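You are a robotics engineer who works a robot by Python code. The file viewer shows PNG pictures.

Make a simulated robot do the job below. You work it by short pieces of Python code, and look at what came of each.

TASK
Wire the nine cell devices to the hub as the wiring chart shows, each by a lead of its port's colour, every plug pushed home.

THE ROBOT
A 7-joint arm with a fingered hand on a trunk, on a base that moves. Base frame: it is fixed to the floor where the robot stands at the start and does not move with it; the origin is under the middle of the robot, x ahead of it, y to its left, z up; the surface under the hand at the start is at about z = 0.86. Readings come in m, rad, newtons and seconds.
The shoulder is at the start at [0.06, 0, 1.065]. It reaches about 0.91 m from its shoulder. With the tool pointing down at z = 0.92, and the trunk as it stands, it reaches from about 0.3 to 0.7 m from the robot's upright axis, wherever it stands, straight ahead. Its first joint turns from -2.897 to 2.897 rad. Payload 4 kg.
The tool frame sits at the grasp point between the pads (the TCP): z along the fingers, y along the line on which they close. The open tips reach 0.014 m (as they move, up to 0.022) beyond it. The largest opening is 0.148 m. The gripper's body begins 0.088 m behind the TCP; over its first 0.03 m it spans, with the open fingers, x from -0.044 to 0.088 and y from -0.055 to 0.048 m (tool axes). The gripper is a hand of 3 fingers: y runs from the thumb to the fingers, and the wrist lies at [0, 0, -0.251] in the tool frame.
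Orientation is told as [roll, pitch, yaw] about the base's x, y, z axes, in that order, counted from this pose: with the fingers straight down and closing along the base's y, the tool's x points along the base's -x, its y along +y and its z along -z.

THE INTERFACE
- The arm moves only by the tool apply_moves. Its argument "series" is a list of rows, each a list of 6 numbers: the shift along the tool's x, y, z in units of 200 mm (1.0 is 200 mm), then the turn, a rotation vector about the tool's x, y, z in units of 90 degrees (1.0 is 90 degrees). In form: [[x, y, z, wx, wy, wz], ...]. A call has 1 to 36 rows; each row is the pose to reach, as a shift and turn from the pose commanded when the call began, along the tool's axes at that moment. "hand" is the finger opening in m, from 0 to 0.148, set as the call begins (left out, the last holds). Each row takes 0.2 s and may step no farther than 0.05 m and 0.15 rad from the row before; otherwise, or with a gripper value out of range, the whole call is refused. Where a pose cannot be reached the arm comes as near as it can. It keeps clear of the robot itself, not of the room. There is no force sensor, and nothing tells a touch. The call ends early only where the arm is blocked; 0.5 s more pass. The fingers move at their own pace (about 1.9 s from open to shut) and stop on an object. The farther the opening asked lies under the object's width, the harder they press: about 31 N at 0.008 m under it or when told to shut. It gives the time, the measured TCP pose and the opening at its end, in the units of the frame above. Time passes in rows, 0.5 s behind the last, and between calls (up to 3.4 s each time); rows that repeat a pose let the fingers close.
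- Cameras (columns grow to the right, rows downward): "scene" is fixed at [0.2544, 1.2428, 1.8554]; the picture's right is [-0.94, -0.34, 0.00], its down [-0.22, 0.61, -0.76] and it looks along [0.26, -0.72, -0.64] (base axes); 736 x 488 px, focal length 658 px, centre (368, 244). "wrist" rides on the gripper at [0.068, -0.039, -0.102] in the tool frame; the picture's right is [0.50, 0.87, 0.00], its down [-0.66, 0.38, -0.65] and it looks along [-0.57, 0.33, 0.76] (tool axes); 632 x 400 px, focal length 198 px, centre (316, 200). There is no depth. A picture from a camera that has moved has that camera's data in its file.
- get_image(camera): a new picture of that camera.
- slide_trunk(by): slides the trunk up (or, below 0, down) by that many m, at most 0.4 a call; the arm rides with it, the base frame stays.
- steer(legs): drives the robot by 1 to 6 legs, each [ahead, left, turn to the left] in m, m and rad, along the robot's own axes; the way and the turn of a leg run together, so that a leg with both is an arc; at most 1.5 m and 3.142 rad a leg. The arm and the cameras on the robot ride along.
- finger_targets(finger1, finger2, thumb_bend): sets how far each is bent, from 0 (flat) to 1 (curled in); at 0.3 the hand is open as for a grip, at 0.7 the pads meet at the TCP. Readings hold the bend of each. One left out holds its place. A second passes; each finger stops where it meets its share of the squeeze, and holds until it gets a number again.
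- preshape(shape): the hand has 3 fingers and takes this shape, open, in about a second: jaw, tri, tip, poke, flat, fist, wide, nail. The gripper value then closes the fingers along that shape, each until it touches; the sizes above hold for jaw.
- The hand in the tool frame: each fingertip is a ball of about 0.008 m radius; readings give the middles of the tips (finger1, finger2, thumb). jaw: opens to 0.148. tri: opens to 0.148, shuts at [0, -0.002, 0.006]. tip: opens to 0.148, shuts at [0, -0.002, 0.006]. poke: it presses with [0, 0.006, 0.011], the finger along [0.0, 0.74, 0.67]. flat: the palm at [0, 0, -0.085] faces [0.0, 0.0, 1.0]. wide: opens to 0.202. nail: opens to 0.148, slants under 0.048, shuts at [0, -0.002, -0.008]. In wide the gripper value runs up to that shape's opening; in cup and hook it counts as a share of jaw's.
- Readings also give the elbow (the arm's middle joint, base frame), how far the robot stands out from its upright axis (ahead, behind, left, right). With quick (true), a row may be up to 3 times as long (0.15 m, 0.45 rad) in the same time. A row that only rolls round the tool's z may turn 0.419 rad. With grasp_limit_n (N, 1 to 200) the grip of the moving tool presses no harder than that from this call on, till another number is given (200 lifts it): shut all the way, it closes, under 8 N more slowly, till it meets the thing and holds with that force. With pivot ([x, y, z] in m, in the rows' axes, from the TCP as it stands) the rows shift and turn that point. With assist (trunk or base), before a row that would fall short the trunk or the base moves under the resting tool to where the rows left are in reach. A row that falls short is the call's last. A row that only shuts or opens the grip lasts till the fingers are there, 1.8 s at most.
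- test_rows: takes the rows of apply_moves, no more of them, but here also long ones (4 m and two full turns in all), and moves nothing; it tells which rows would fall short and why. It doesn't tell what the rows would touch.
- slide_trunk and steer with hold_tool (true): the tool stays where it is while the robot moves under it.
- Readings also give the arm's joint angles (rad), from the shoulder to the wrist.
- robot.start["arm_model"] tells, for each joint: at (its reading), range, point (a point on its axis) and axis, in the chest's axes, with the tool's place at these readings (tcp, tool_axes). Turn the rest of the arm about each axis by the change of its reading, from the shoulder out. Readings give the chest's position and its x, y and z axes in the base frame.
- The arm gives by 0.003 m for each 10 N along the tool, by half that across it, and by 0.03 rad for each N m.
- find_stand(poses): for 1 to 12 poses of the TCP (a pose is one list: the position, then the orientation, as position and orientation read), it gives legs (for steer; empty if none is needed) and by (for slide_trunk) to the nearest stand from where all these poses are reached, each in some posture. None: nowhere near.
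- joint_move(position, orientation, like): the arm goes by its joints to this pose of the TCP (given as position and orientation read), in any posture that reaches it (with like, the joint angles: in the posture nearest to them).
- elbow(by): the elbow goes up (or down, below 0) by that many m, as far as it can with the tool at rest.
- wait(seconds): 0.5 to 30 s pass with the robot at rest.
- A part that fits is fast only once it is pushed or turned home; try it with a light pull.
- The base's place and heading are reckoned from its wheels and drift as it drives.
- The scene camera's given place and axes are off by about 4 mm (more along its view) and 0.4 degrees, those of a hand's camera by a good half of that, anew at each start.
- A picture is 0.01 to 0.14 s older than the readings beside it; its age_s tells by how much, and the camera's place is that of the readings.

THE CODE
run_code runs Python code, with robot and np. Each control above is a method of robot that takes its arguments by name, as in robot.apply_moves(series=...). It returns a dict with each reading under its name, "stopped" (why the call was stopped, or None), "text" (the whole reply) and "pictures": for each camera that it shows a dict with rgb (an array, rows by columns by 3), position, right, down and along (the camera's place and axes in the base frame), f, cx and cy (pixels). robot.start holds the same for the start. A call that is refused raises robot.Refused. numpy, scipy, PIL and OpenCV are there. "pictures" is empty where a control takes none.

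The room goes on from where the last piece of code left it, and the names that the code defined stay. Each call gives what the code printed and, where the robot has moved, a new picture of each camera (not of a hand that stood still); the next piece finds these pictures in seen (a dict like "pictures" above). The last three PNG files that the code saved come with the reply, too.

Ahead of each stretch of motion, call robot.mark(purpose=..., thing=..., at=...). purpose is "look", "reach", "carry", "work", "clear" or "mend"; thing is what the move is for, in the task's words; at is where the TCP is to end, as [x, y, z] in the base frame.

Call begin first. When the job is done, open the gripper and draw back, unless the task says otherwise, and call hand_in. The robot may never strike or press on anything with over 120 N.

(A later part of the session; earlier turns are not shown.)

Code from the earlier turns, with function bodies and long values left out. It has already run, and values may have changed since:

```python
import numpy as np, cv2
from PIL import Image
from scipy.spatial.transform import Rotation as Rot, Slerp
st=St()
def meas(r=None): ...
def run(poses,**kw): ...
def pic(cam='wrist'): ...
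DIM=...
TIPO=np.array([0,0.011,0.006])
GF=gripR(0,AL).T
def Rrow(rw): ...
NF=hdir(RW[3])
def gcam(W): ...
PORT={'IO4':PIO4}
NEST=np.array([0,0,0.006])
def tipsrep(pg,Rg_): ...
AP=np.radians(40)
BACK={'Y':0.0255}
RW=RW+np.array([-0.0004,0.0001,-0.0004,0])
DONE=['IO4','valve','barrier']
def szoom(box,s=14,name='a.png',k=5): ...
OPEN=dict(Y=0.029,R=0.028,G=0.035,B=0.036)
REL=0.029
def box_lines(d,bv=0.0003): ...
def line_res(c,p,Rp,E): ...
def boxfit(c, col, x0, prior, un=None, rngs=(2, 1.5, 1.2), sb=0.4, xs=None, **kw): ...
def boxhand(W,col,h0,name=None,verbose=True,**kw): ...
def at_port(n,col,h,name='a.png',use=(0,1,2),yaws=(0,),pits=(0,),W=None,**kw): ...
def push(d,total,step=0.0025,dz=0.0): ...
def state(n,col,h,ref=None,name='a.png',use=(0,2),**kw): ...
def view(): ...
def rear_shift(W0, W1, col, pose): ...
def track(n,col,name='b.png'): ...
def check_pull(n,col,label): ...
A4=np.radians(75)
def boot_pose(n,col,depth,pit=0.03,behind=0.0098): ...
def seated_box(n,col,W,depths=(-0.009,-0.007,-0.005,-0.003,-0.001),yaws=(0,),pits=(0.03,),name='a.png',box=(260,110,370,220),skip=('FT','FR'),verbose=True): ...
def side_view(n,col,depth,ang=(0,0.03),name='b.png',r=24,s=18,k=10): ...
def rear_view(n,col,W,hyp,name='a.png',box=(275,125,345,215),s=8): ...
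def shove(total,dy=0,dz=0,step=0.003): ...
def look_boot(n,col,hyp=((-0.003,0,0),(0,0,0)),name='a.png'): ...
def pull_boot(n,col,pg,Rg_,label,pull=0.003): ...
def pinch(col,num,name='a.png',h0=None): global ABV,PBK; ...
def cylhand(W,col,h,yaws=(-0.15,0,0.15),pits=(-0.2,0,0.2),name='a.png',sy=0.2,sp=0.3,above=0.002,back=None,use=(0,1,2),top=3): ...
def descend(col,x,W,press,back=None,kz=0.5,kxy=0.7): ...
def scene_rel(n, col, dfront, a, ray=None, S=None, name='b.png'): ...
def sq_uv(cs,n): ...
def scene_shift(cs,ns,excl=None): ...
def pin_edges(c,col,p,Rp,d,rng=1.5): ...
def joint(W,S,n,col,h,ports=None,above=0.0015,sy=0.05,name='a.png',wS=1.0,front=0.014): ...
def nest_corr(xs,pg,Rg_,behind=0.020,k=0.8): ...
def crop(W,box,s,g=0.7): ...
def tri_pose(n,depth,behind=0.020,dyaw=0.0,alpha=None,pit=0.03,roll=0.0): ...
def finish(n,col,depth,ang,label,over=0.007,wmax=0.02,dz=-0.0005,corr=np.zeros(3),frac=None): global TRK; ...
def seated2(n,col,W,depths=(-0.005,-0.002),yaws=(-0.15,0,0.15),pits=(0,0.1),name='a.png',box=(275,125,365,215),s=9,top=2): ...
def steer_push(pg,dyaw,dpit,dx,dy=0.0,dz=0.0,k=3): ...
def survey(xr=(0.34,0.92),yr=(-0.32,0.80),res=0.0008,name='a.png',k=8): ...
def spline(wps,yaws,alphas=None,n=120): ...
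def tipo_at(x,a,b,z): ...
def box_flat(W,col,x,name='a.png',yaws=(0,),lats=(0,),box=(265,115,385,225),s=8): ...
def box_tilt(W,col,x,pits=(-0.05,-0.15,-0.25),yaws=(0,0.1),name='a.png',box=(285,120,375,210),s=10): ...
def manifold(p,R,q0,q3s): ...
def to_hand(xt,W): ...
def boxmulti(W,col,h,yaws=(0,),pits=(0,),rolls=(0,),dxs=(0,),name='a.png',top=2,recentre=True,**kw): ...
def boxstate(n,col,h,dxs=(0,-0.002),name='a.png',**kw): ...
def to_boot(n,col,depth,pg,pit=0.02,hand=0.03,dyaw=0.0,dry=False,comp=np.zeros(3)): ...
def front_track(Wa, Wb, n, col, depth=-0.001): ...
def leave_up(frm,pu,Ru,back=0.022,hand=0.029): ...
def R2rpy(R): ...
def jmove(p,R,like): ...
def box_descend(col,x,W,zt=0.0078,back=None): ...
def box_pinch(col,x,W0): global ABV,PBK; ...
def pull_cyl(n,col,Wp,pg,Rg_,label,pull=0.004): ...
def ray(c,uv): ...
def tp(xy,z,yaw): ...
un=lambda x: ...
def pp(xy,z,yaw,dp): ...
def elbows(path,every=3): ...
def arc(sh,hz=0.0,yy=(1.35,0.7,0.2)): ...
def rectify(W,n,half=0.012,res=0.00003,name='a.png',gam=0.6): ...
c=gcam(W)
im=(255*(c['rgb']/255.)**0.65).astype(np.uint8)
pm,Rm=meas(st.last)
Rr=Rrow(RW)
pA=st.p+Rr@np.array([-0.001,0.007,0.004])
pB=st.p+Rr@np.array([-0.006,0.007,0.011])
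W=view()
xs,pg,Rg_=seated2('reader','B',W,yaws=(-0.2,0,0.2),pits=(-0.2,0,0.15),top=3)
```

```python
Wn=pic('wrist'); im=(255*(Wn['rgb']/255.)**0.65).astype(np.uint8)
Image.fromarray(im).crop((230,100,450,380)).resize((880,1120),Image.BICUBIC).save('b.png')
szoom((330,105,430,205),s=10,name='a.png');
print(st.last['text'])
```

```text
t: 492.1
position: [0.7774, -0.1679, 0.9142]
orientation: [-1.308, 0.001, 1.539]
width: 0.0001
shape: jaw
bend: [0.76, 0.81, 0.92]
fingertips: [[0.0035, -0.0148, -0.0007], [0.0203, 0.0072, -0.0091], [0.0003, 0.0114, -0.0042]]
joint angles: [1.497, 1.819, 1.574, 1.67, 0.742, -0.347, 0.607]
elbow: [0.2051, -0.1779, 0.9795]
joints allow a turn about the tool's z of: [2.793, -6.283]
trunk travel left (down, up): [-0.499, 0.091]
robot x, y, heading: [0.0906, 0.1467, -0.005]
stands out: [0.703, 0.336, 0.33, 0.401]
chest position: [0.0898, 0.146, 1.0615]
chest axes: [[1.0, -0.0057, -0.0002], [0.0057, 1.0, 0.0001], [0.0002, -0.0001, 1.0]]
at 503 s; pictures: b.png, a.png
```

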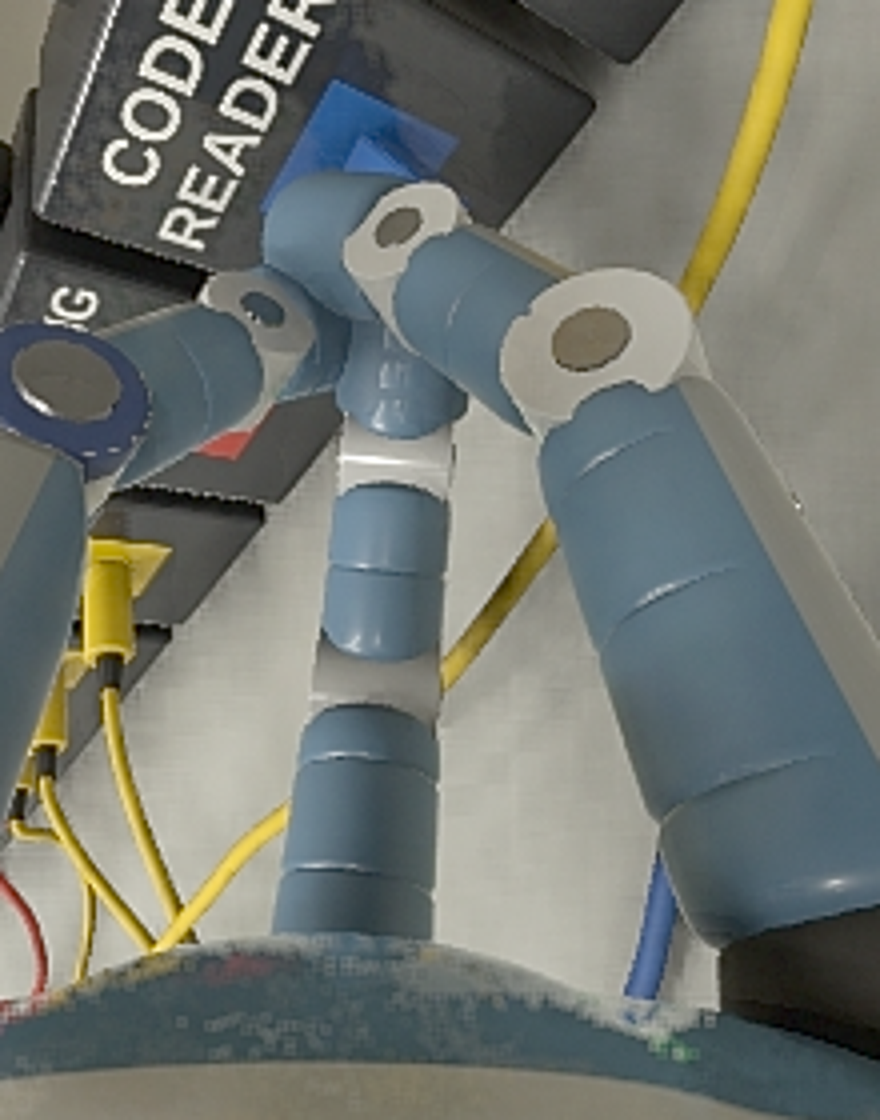

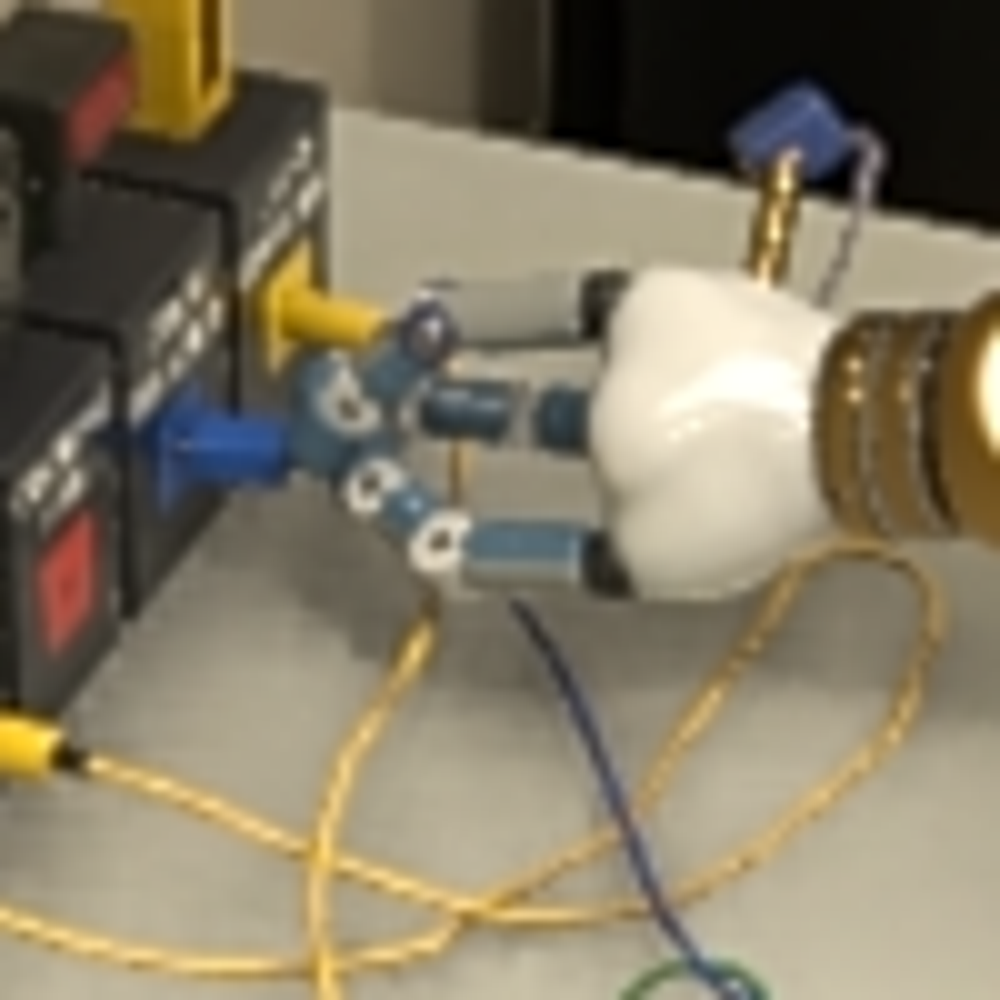

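```python
pA=st.p+Rr@np.array([-0.006,-0.002,0.008]); pB=st.p+Rr@np.array([-0.009,-0.006,0.008])
robot.mark(purpose='mend',thing='blue plug at the code reader: open the hand to grip its boot anew',at=pB.tolist())
run([(pA,st.R),(pB,st.R),(pB,st.R)],hand=0.034)
W=view(); xs,pg,Rg_=seated2('reader','B',W,depths=(-0.007,-0.004,-0.001),yaws=(0,0.2,0.4),pits=(-0.1,0.1),top=3,box=(275,115,375,215))
tipsrep(pg,Rg_); print('hand',(-Rg_.T@pg*1e3).round(1),'cmd',(Rrow(RW).T@(st.p-PORT['reader'])*1e3).round(1))
side_view('reader','B',0.0);
```

```text
t 504.8 rows 3 err mm [ 2.3  2.5 -0.5] rad [-0.001 -0.001  0.005] q [1.527, 1.789, 1.566, 1.695, 0.77, -0.339, 0.607] 
reader front -2.3 yaw,pitch [0.222 0.059] sd 0.9 [0.018 0.049] n 35 score 27.7
reader front -2.5 yaw,pitch [0.225 0.056] sd 0.9 [0.018 0.048] n 35 score 27.3
reader front -2.4 yaw,pitch [0.223 0.06 ] sd 0.9 [0.018 0.05 ] n 34 score 26.5
tips vs port [[-55.0, -19.9, 10.2], [-55.7, 22.1, 8.4], [-45.9, 1.1, 44.4]] [0.61, 0.61, 0.61] 0.0327
hand [-57.9   1.3  22.6] cmd [-61.   -1.6  22.5]
at 505 s; pictures: scene, wrist, a.png, b.png
```

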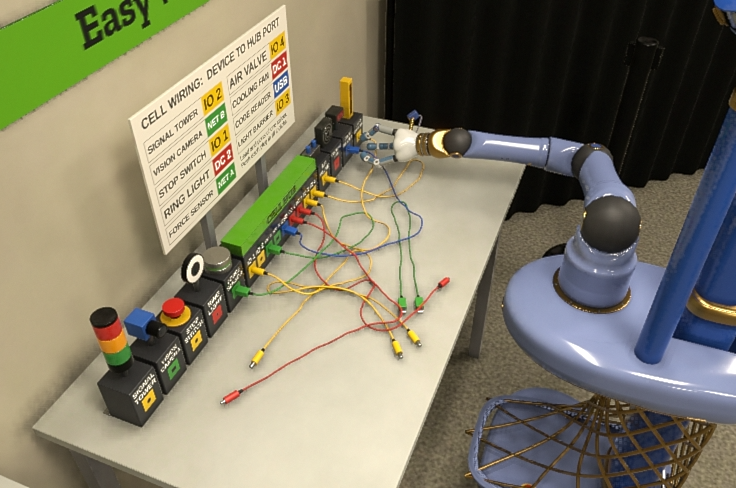

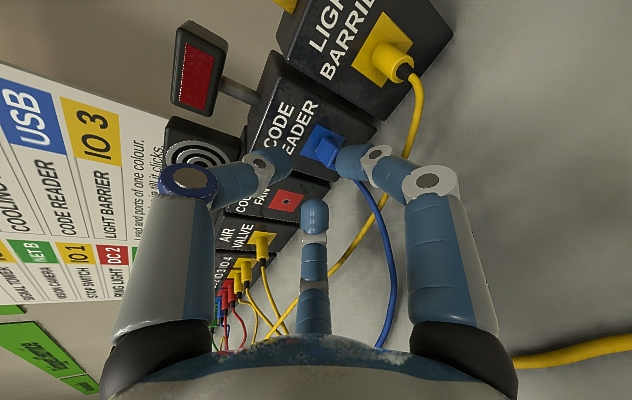

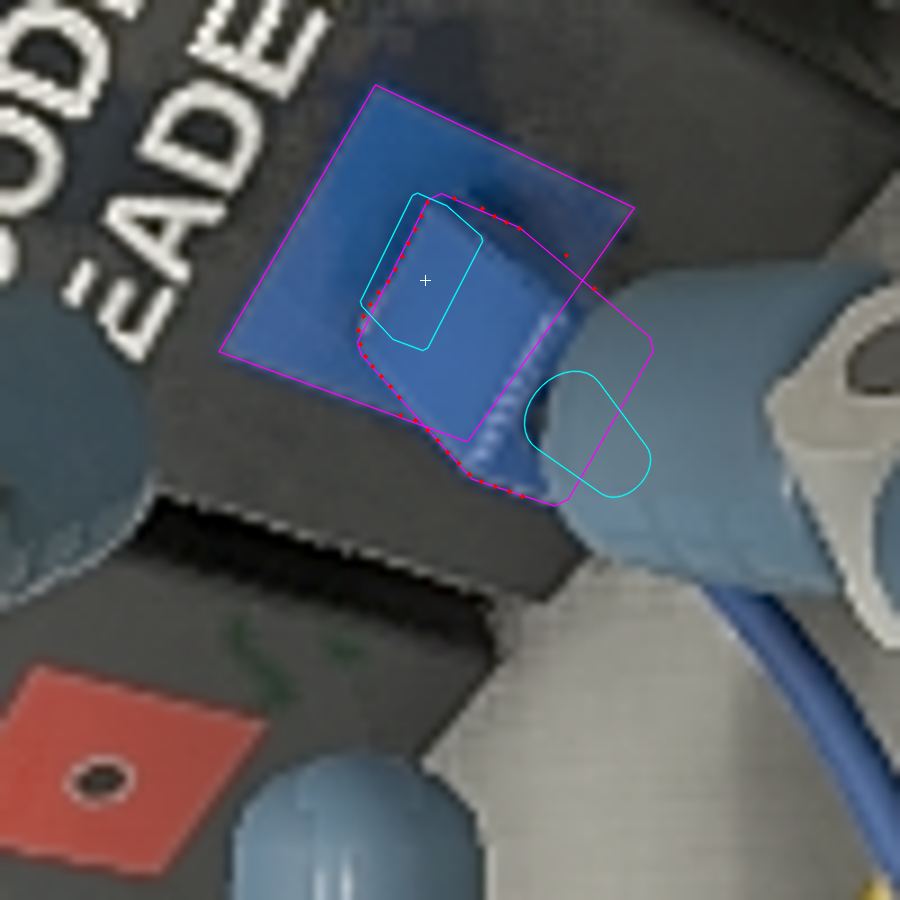

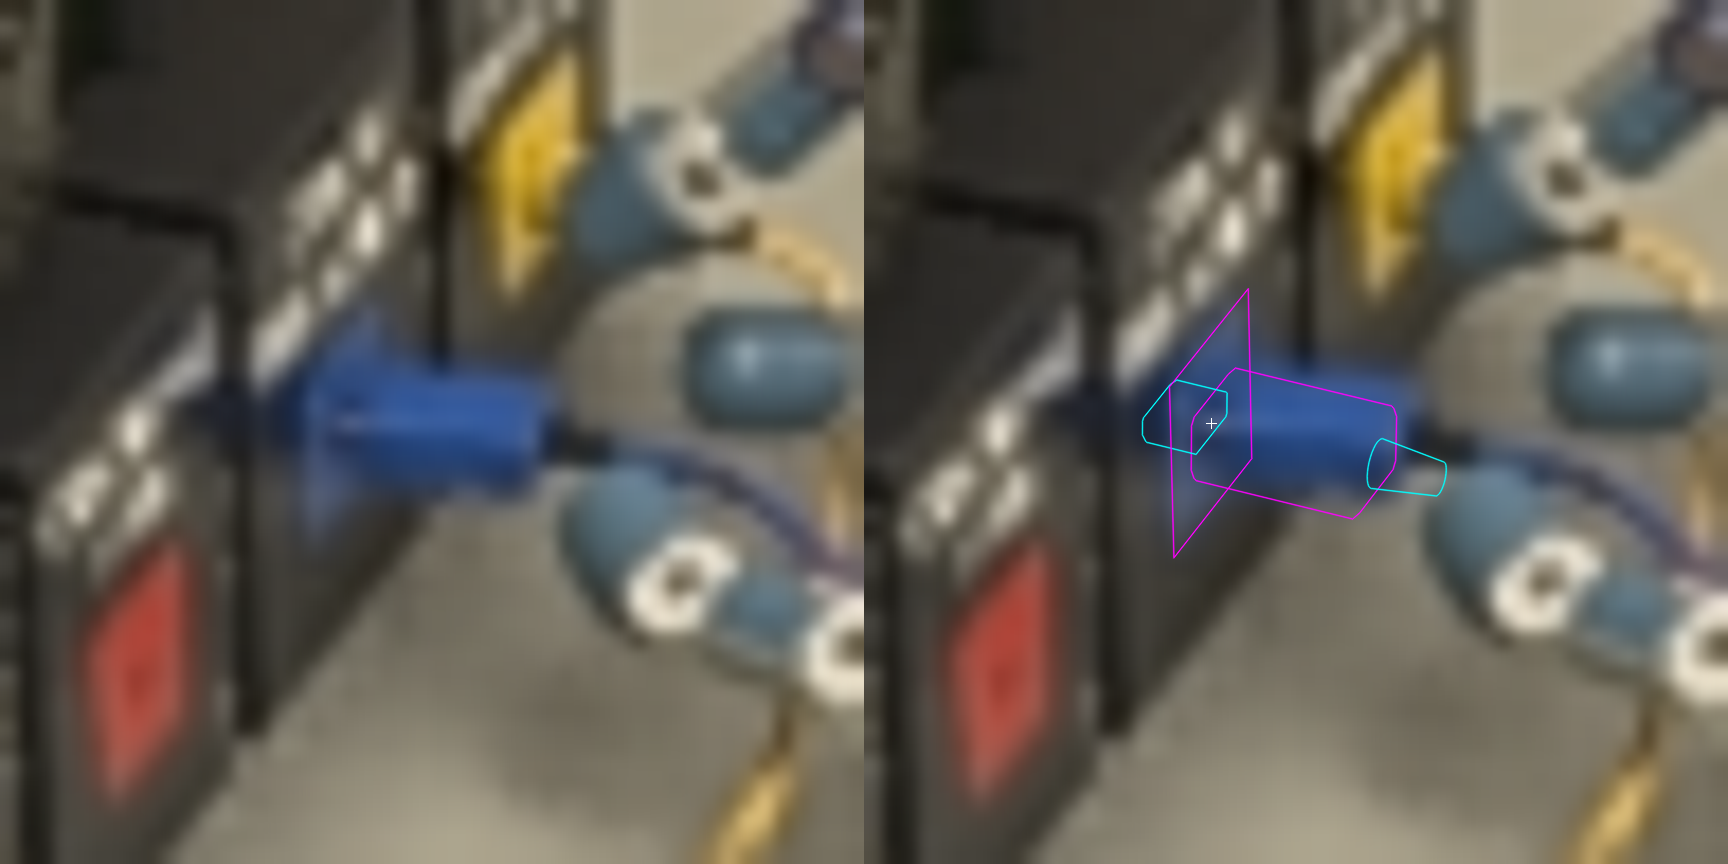

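```python
pm,Rm=meas(st.last); st.p=pm.copy()
G=st.R@GF; port=st.p+G@pg; print((port-PORT['reader'])*1e3)
nest=np.array([-0.0023-0.0369*np.cos(0.222),-0.0369*np.sin(0.222),-0.001]); p4=port+Rr@nest-st.R@NEST
print((Rr.T@(p4-port)*1e3).round(1))
pA=port+Rr@np.array([-0.054,-0.007,0.016]); pB=port+Rr@np.array([-0.048,-0.008,0.004])
robot.mark(purpose='mend',thing='blue plug at the code reader: grip its boot anew',at=p4.tolist())
run([(pA,st.R),(pB,st.R),(p4,st.R)],hand=0.028)
W=view(); xs,pg,Rg_=seated2('reader','B',W,depths=(-0.004,-0.001),yaws=(0.1,0.25),pits=(0,0.1),top=2,box=(275,115,375,215))
tipsrep(pg,Rg_); print('hand',(-Rg_.T@pg*1e3).round(1),'cmd',(Rrow(RW).T@(st.p-PORT['reader'])*1e3).round(1))
```

```text
[-1.01017246 -0.51987128 -0.76330688]
[-44.1  -8.1   0.6]
t 505.9 rows 3 err mm [0.4 1.  0.4] rad [-0.001  0.001  0.005] q [1.485, 1.799, 1.531, 1.602, 0.775, -0.272, 0.588] 
reader front -3.3 yaw,pitch [0.223 0.048] sd 0.9 [0.019 0.024] n 38 score 30.8
reader front -3.2 yaw,pitch [0.221 0.053] sd 0.9 [0.02  0.025] n 37 score 30.1
tips vs port [[-40.0, -28.4, -12.7], [-40.9, 10.2, -12.0], [-32.5, -8.4, 20.1]] [0.61, 0.63, 0.63] 0.0273
hand [-44.2  -8.2   0.4] cmd [-45.1  -8.7  -0.2]
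at 506 s; pictures: scene, wrist, a.png
```

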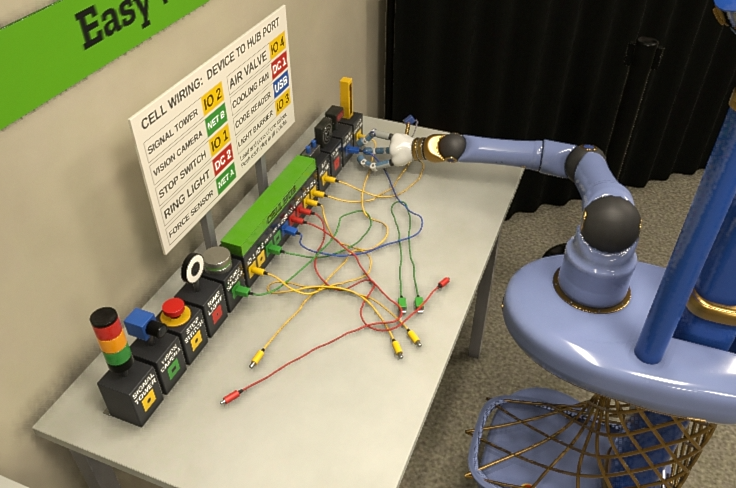

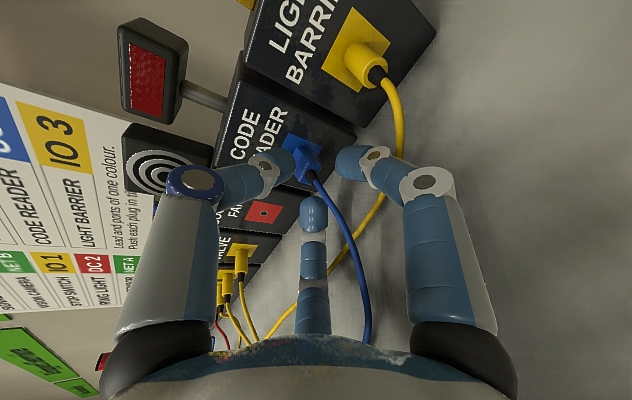

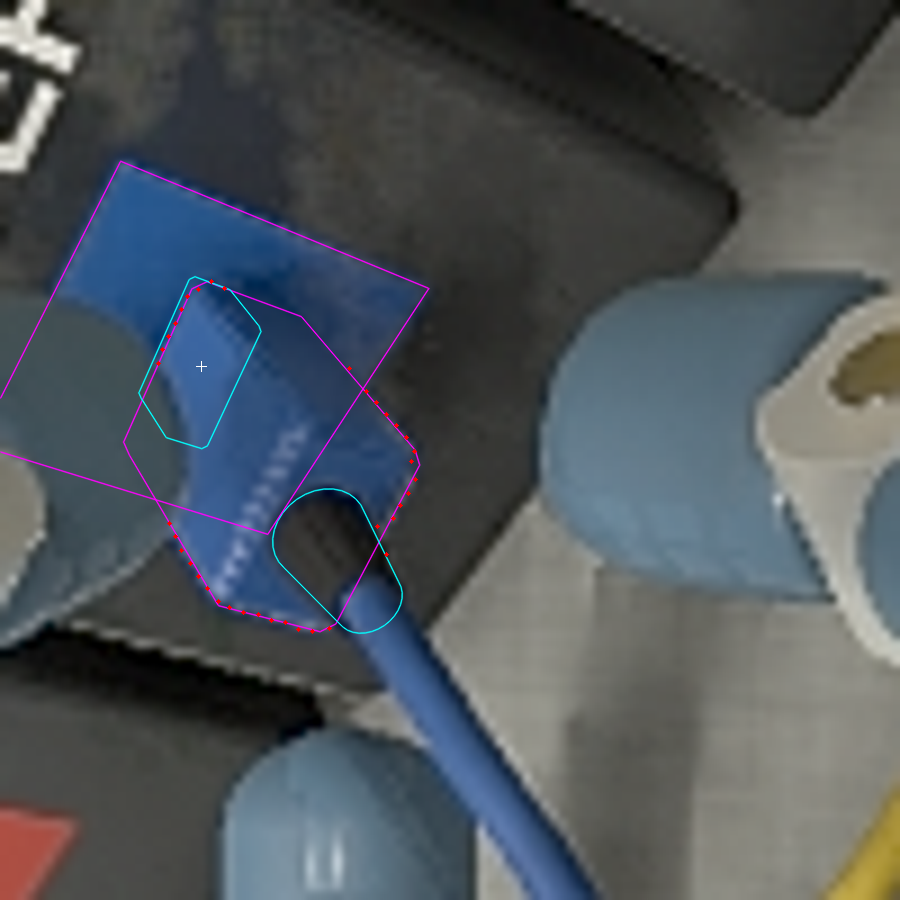

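```python
robot.mark(purpose='work',thing='push the blue plug home in the code reader',at=(st.p+Rr@np.array([0.008,0.008,0.002])).tolist())
run([(st.p,st.R)]*3,hand=0.0)
p0=st.p.copy()
run([(p0+Rr@np.array(v)*1e-3,st.R) for v in([0.3,3,0.7],[0.8,6,1.3],[1.5,8.5,1.8])])
W,pg,Rg_=look_boot('reader','B',hyp=((-0.003,0.1,0),(0,0,0)))
side_view('reader','B',0.0);
```

```text
t 507.7 rows 3 err mm [ 0.2 -0.7  0.5] rad [-0.001  0.001  0.007] q [1.487, 1.796, 1.527, 1.602, 0.778, -0.269, 0.586] 
t 508.8 rows 3 err mm [-1.2 -1.1 -0.6] rad [ 0.001 -0.001  0.005] q [1.485, 1.82, 1.552, 1.625, 0.745, -0.305, 0.599] 
tips vs port [[-40.3, -8.6, -5.5], [-40.0, 8.5, -6.4], [-38.8, 0.2, 6.2]] [0.69, 0.69, 0.7] 0.0003
hand [-44.6  -0.4   2. ] lag [-1.  -0.3  0.4]
at 509 s; pictures: scene, wrist, a.png, b.png
```

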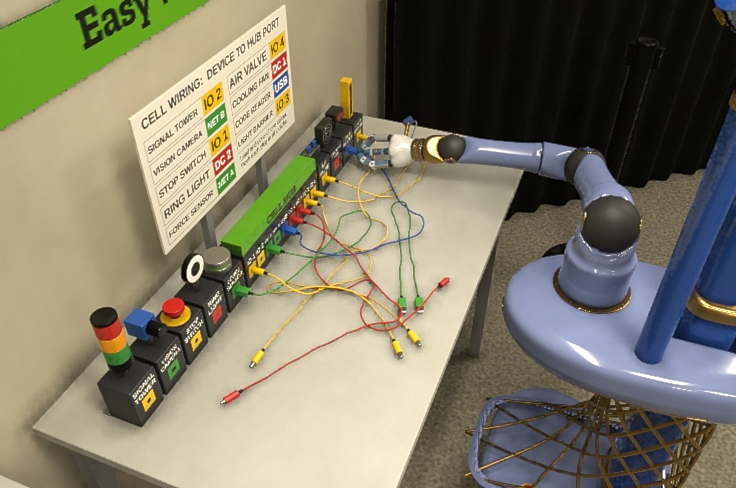

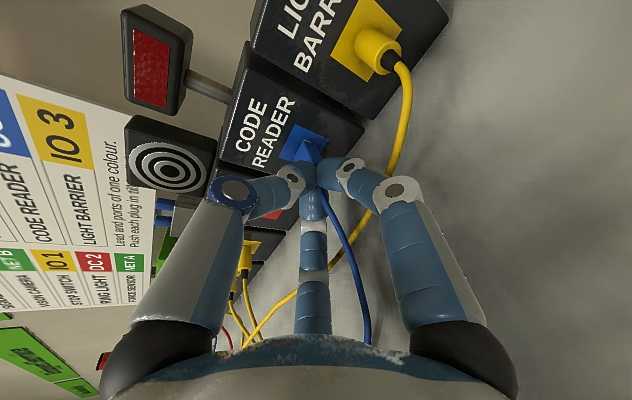

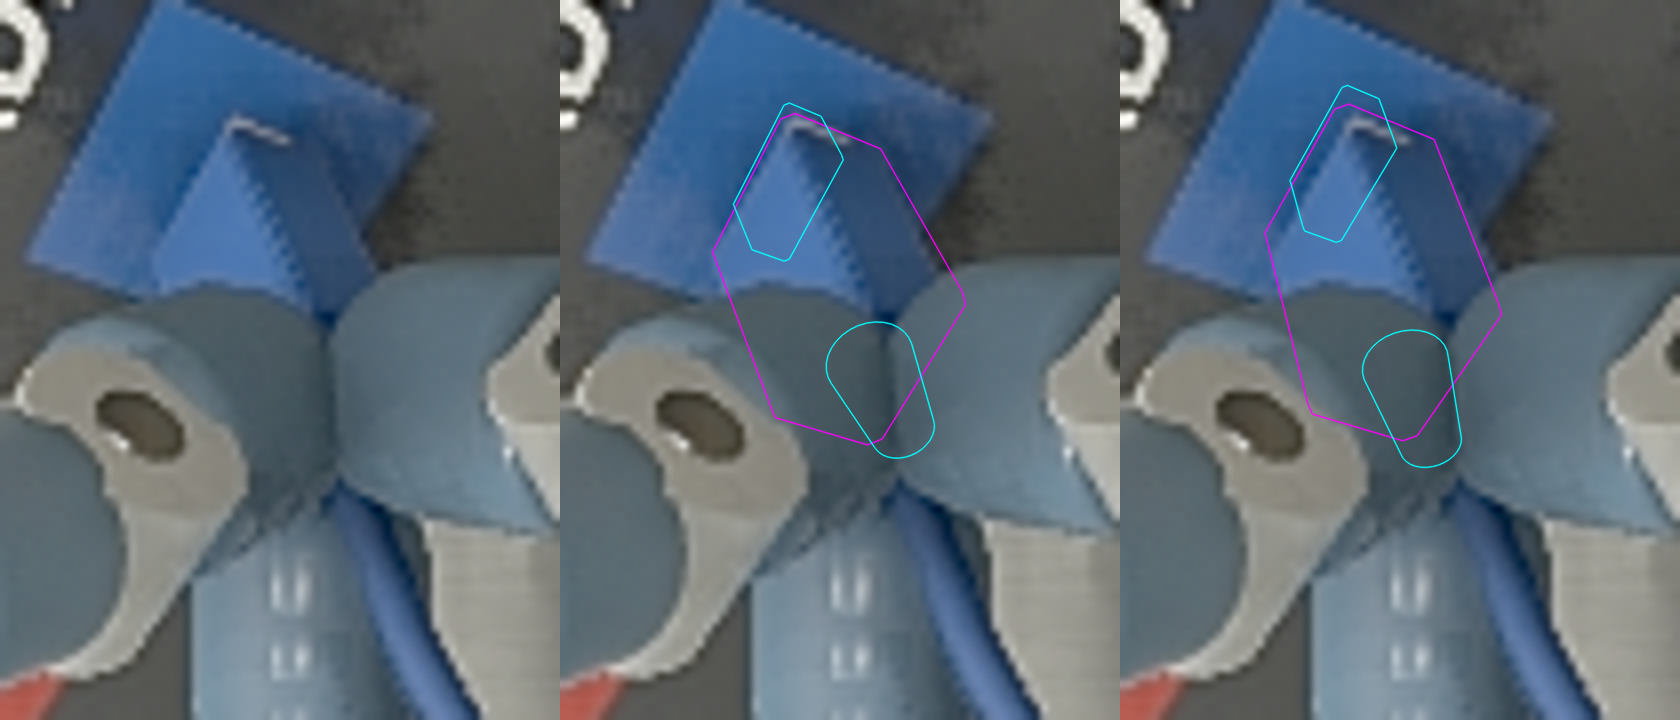

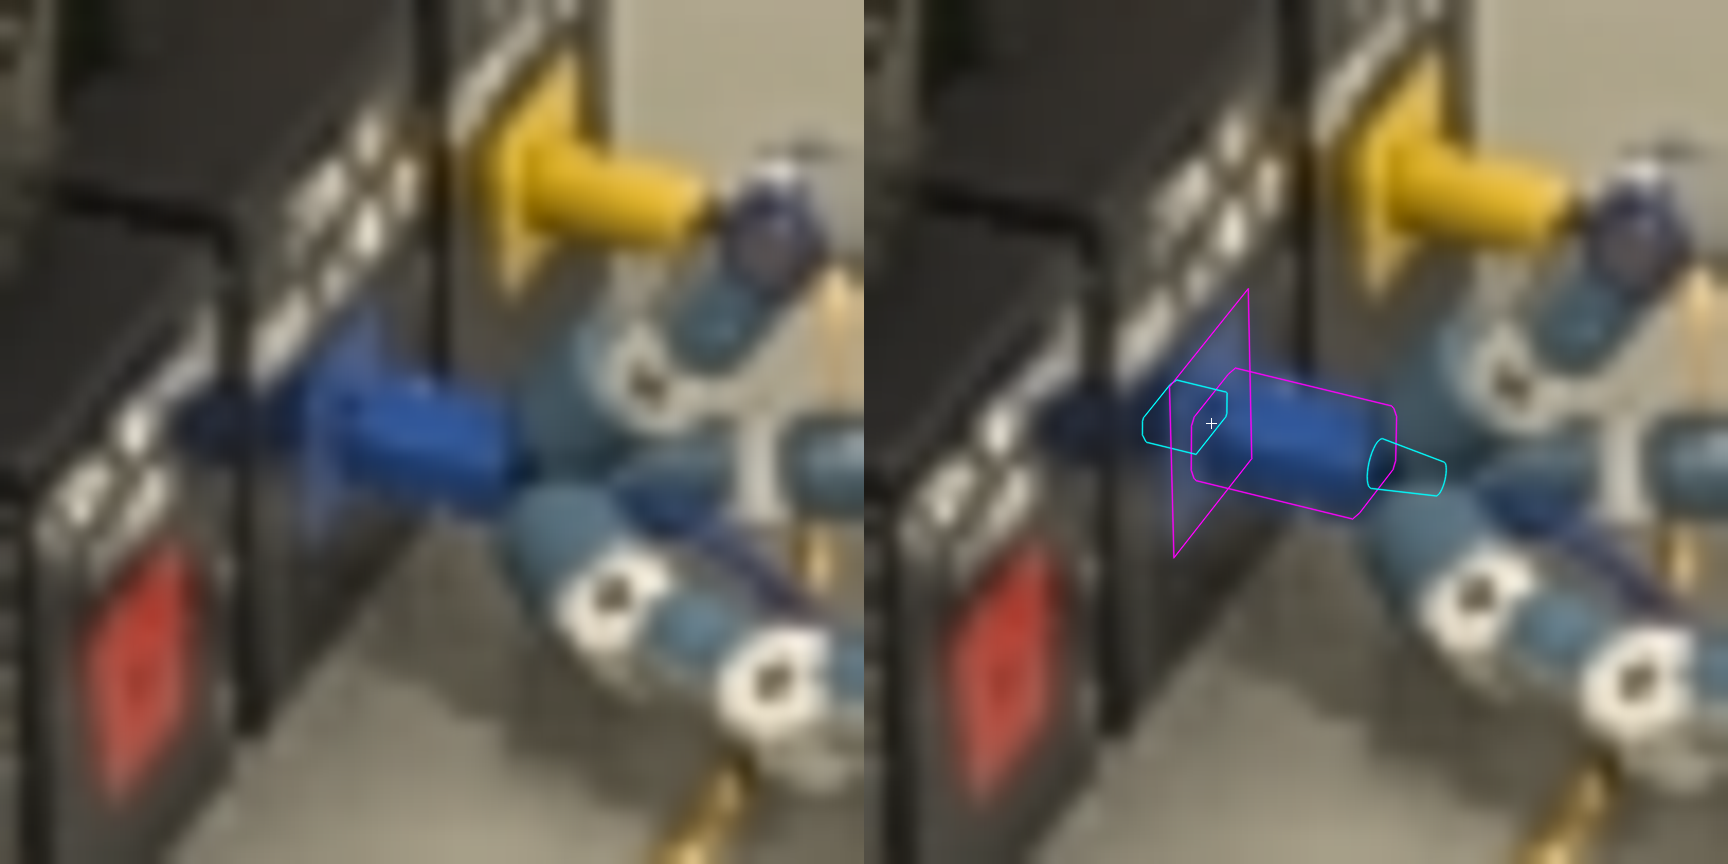

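```python
Wa=W
shove(0.0105,0,0.0005)
W,pg,Rg_=look_boot('reader','B',hyp=((-0.003,0.0,0),(0,0,0)))
print(front_track(Wa,W,'reader','B',-0.002), front_track(W,W,'reader','B',-0.001))
Wb=W
```

```text
t 510.1 rows 4 err mm [-8.7 -1.4  1.3] rad [-0.001  0.003  0.004] q [1.468, 1.808, 1.548, 1.607, 0.756, -0.304, 0.602] 
tips vs port [[-36.0, -7.6, -3.5], [-36.2, 8.1, -4.4], [-34.7, -0.2, 7.0]] [0.7, 0.69, 0.7] 0.0008
hand [-40.8  -0.8   4. ] lag [-7.7 -0.6  1.9]
[-4.09, -0.83] [-0.83, -0.83]
at 510 s; pictures: scene, wrist, a.png
```

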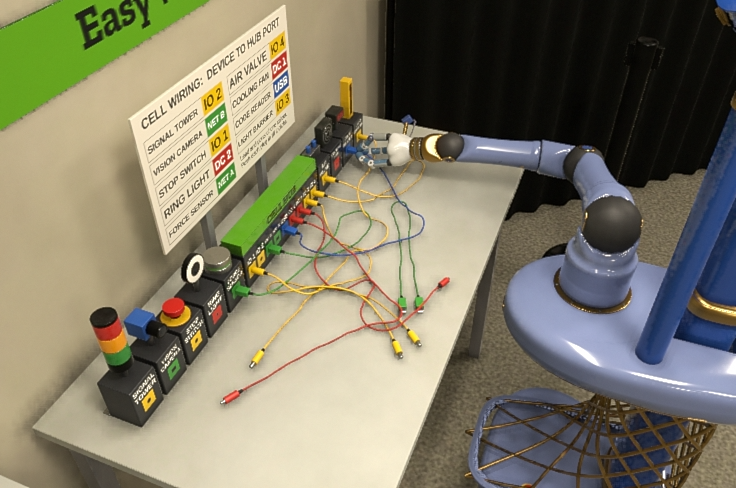

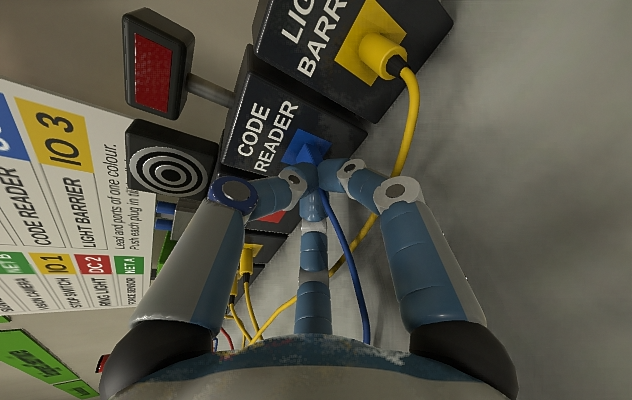

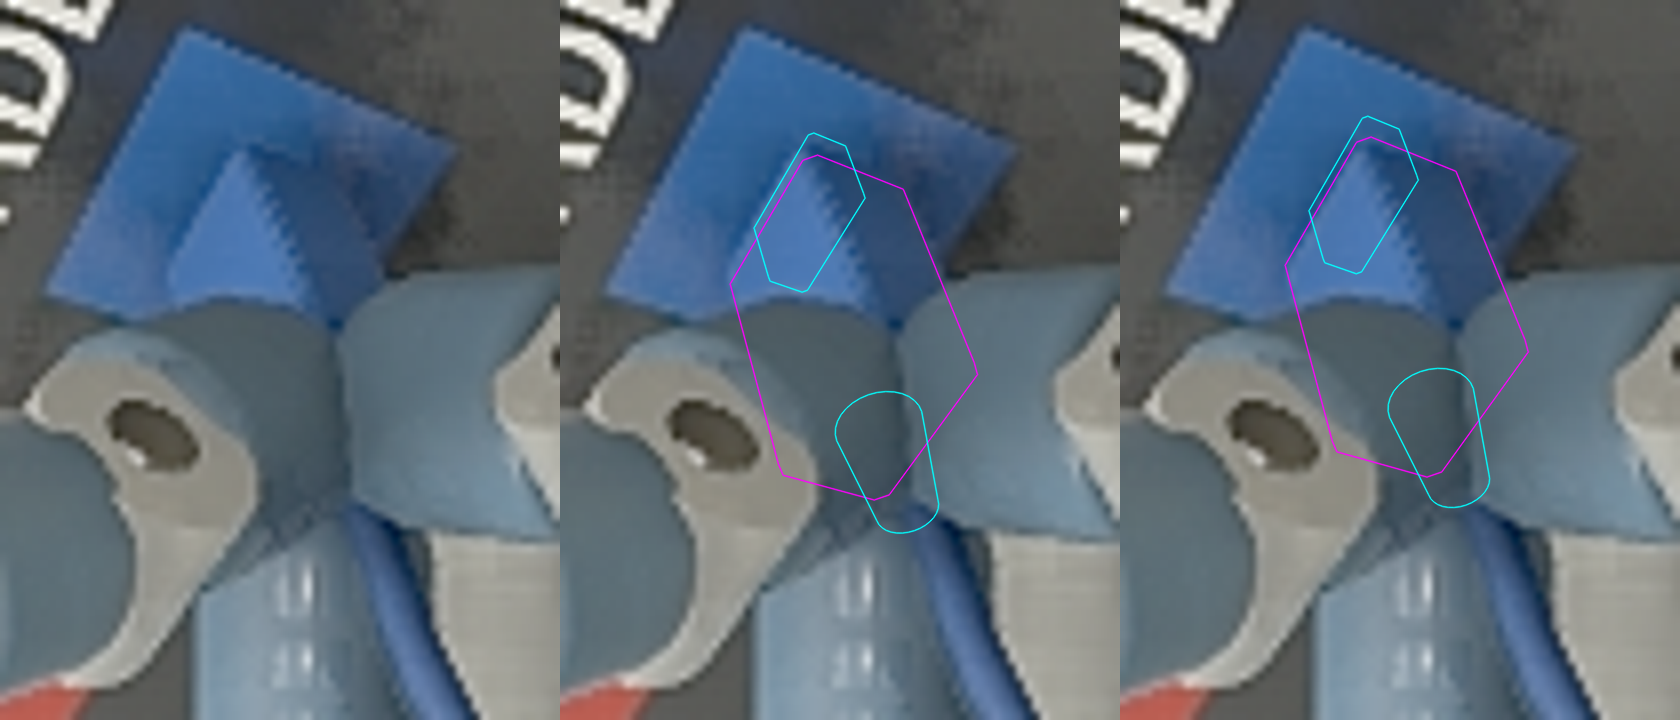

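```python
robot.mark(purpose='work',thing='light pull on the blue plug in the code reader',at=(st.p-NF*0.012).tolist())
p0=st.p.copy(); run([(p0+Rr@np.array([-v,0,0.0003]),st.R) for v in(0.006,0.0115)])
W,pg,Rg_=look_boot('reader','B',hyp=((-0.003,0.0,0),(0,0,0)))
print(front_track(Wb,W,'reader','B',-0.001))
```

```text
t 511.0 rows 2 err mm [1.6 1.2 1.6] rad [ 0.001 -0.002  0.006] q [1.482, 1.817, 1.553, 1.627, 0.742, -0.309, 0.606] 
tips vs port [[-38.2, -7.4, -2.2], [-37.8, 9.7, -1.1], [-36.8, 0.6, 7.4]] [0.69, 0.69, 0.7] 0.0
hand [-42.9   0.7   3.9] lag [1.7 0.9 1.5]
[-0.83, -0.7]
at 511 s; pictures: scene, wrist, a.png
```

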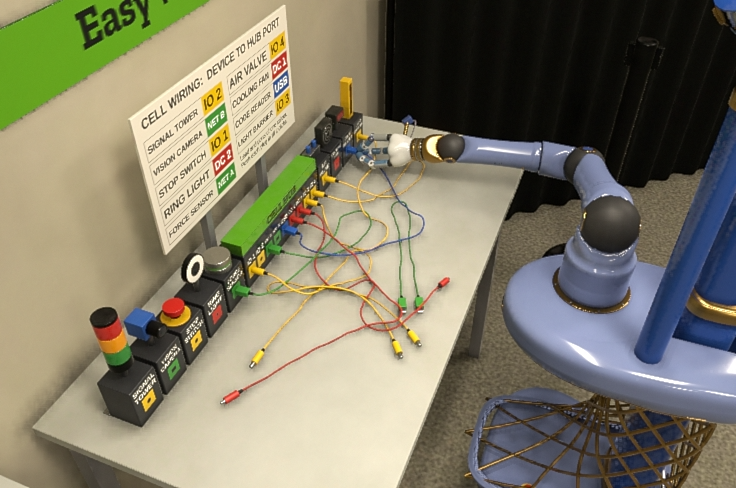

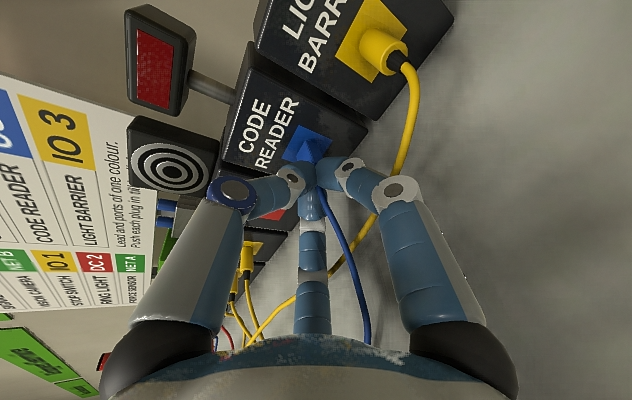

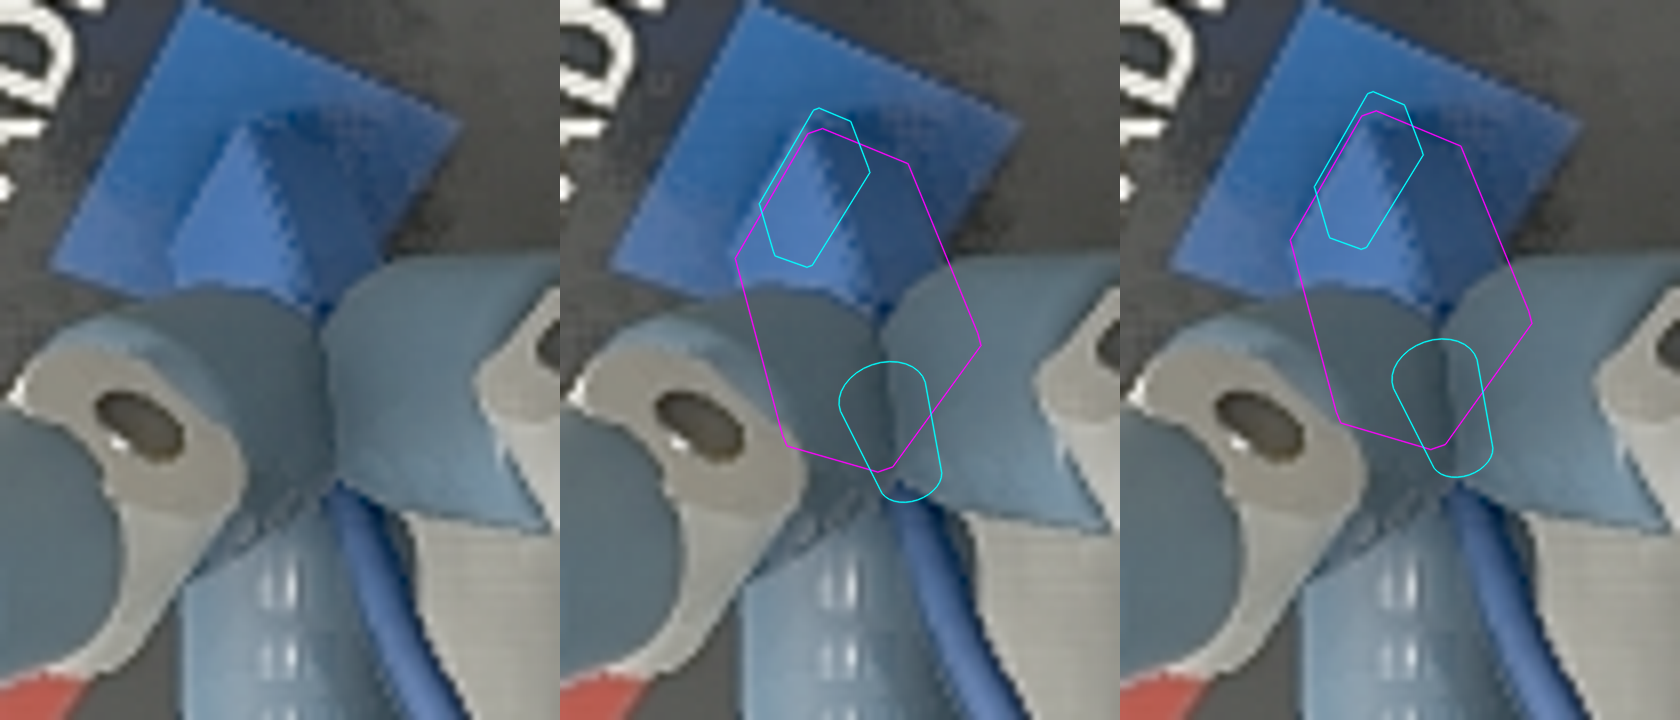

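```python
robot.mark(purpose='clear',thing='blue plug in the code reader',at=(st.p-NF*0.006).tolist())
run([(st.p+Rr@np.array([-0.002,0,0.001]),st.R),(st.p+Rr@np.array([-0.006,0,0.003]),st.R)],hand=0.03)
W=view(); xs,pg,Rg_=seated2('reader','B',W,depths=(-0.003,0),yaws=(-0.1,0,0.1),pits=(0,0.1),top=2,box=(275,115,375,215))
tipsrep(pg,Rg_); side_view('reader','B',0.0)
```

```text
t 511.9 rows 2 err mm [-1.7 -0.  -0.1] rad [ 0.001 -0.001  0.006] q [1.506, 1.817, 1.552, 1.656, 0.74, -0.318, 0.607] 
reader front -1.2 yaw,pitch [-0.039  0.022] sd 0.7 [0.021 0.019] n 54 score 42.9
reader front -1.2 yaw,pitch [-0.038  0.022] sd 0.7 [0.021 0.019] n 54 score 42.9
tips vs port [[-48.0, -19.4, -7.4], [-48.5, 20.6, -7.6], [-39.2, 2.0, 27.9]] [0.62, 0.62, 0.61] 0.031
at 512 s; pictures: scene, wrist, a.png, b.png
```

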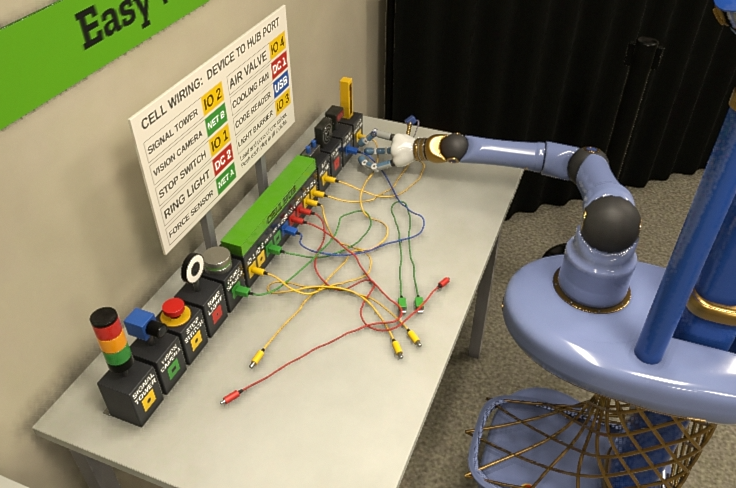

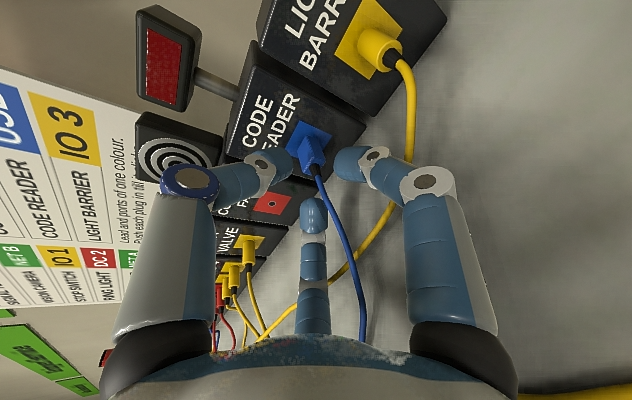

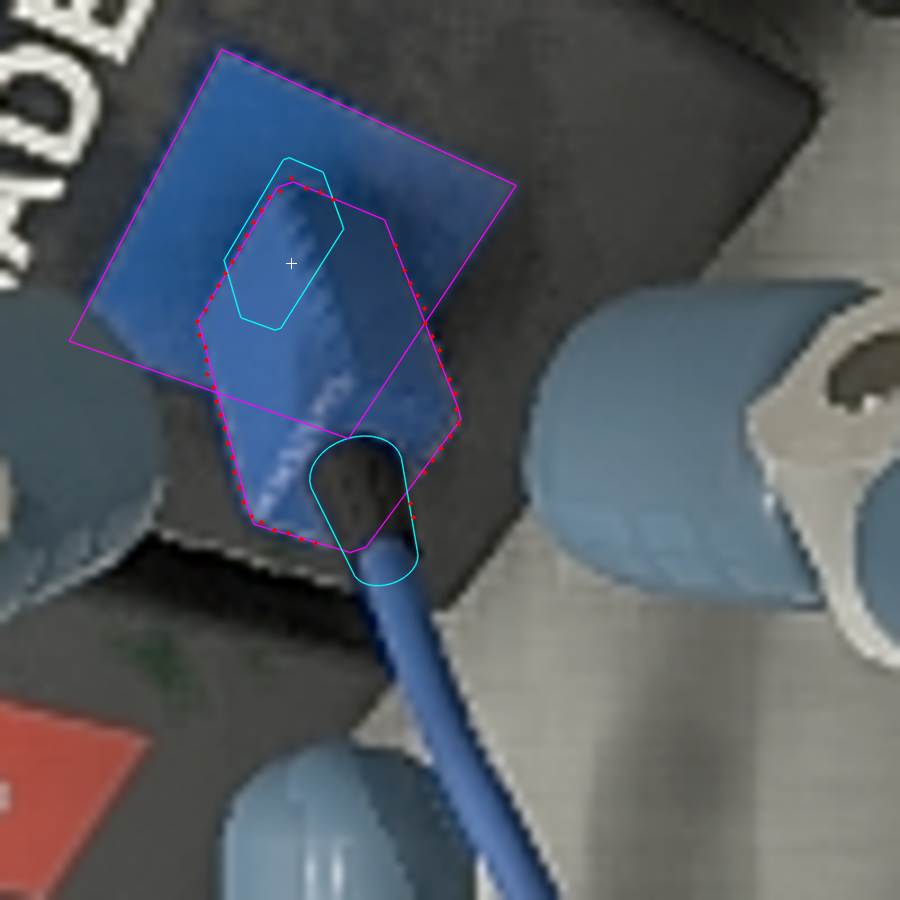

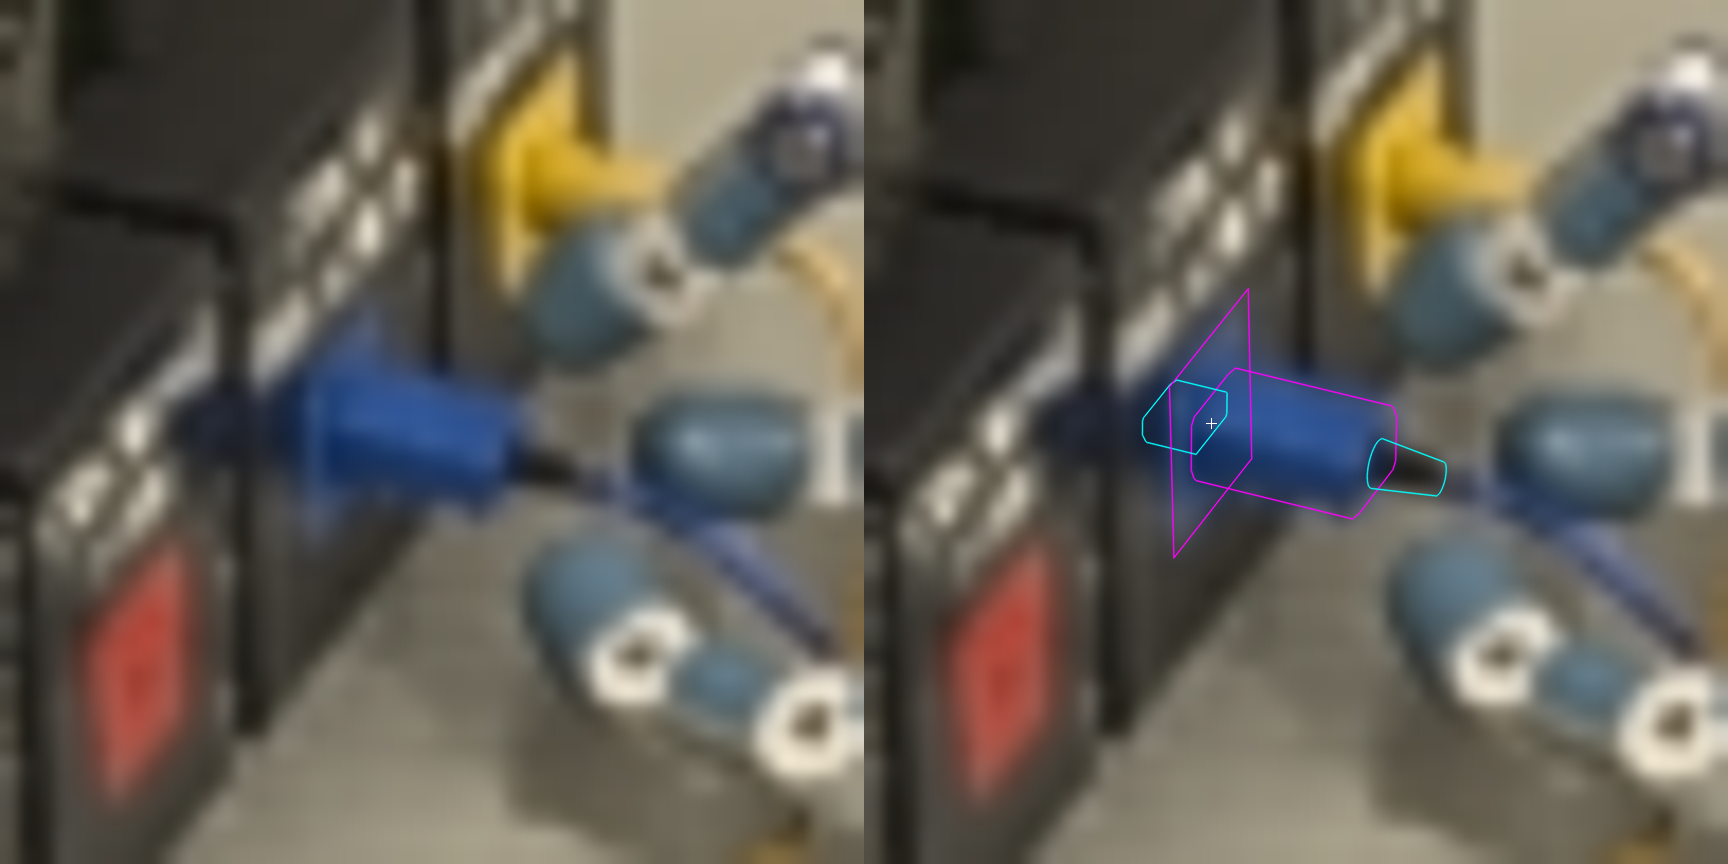

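```python
print(front_track(Wb,W,'reader','B',-0.001))
DONE.append('reader'); print(DONE)
S=survey()
print(OPEN,BACK,AP,TIPO,REL)
```

```text
[-0.83, -0.68]
['IO4', 'valve', 'barrier', 'IO3', 'NETA', 'DC2', 'USB', 'force', 'IO1', 'DC1', 'reader']
{'Y': 0.029, 'R': 0.028, 'G': 0.029, 'B': 0.029} {'Y': 0.0255, 'G': 0.0225, 'R': 0.0245, 'B': 0.0225} 0.6981317007977318 [0.    0.011 0.006] 0.029
at 512 s; pictures: a.png
```

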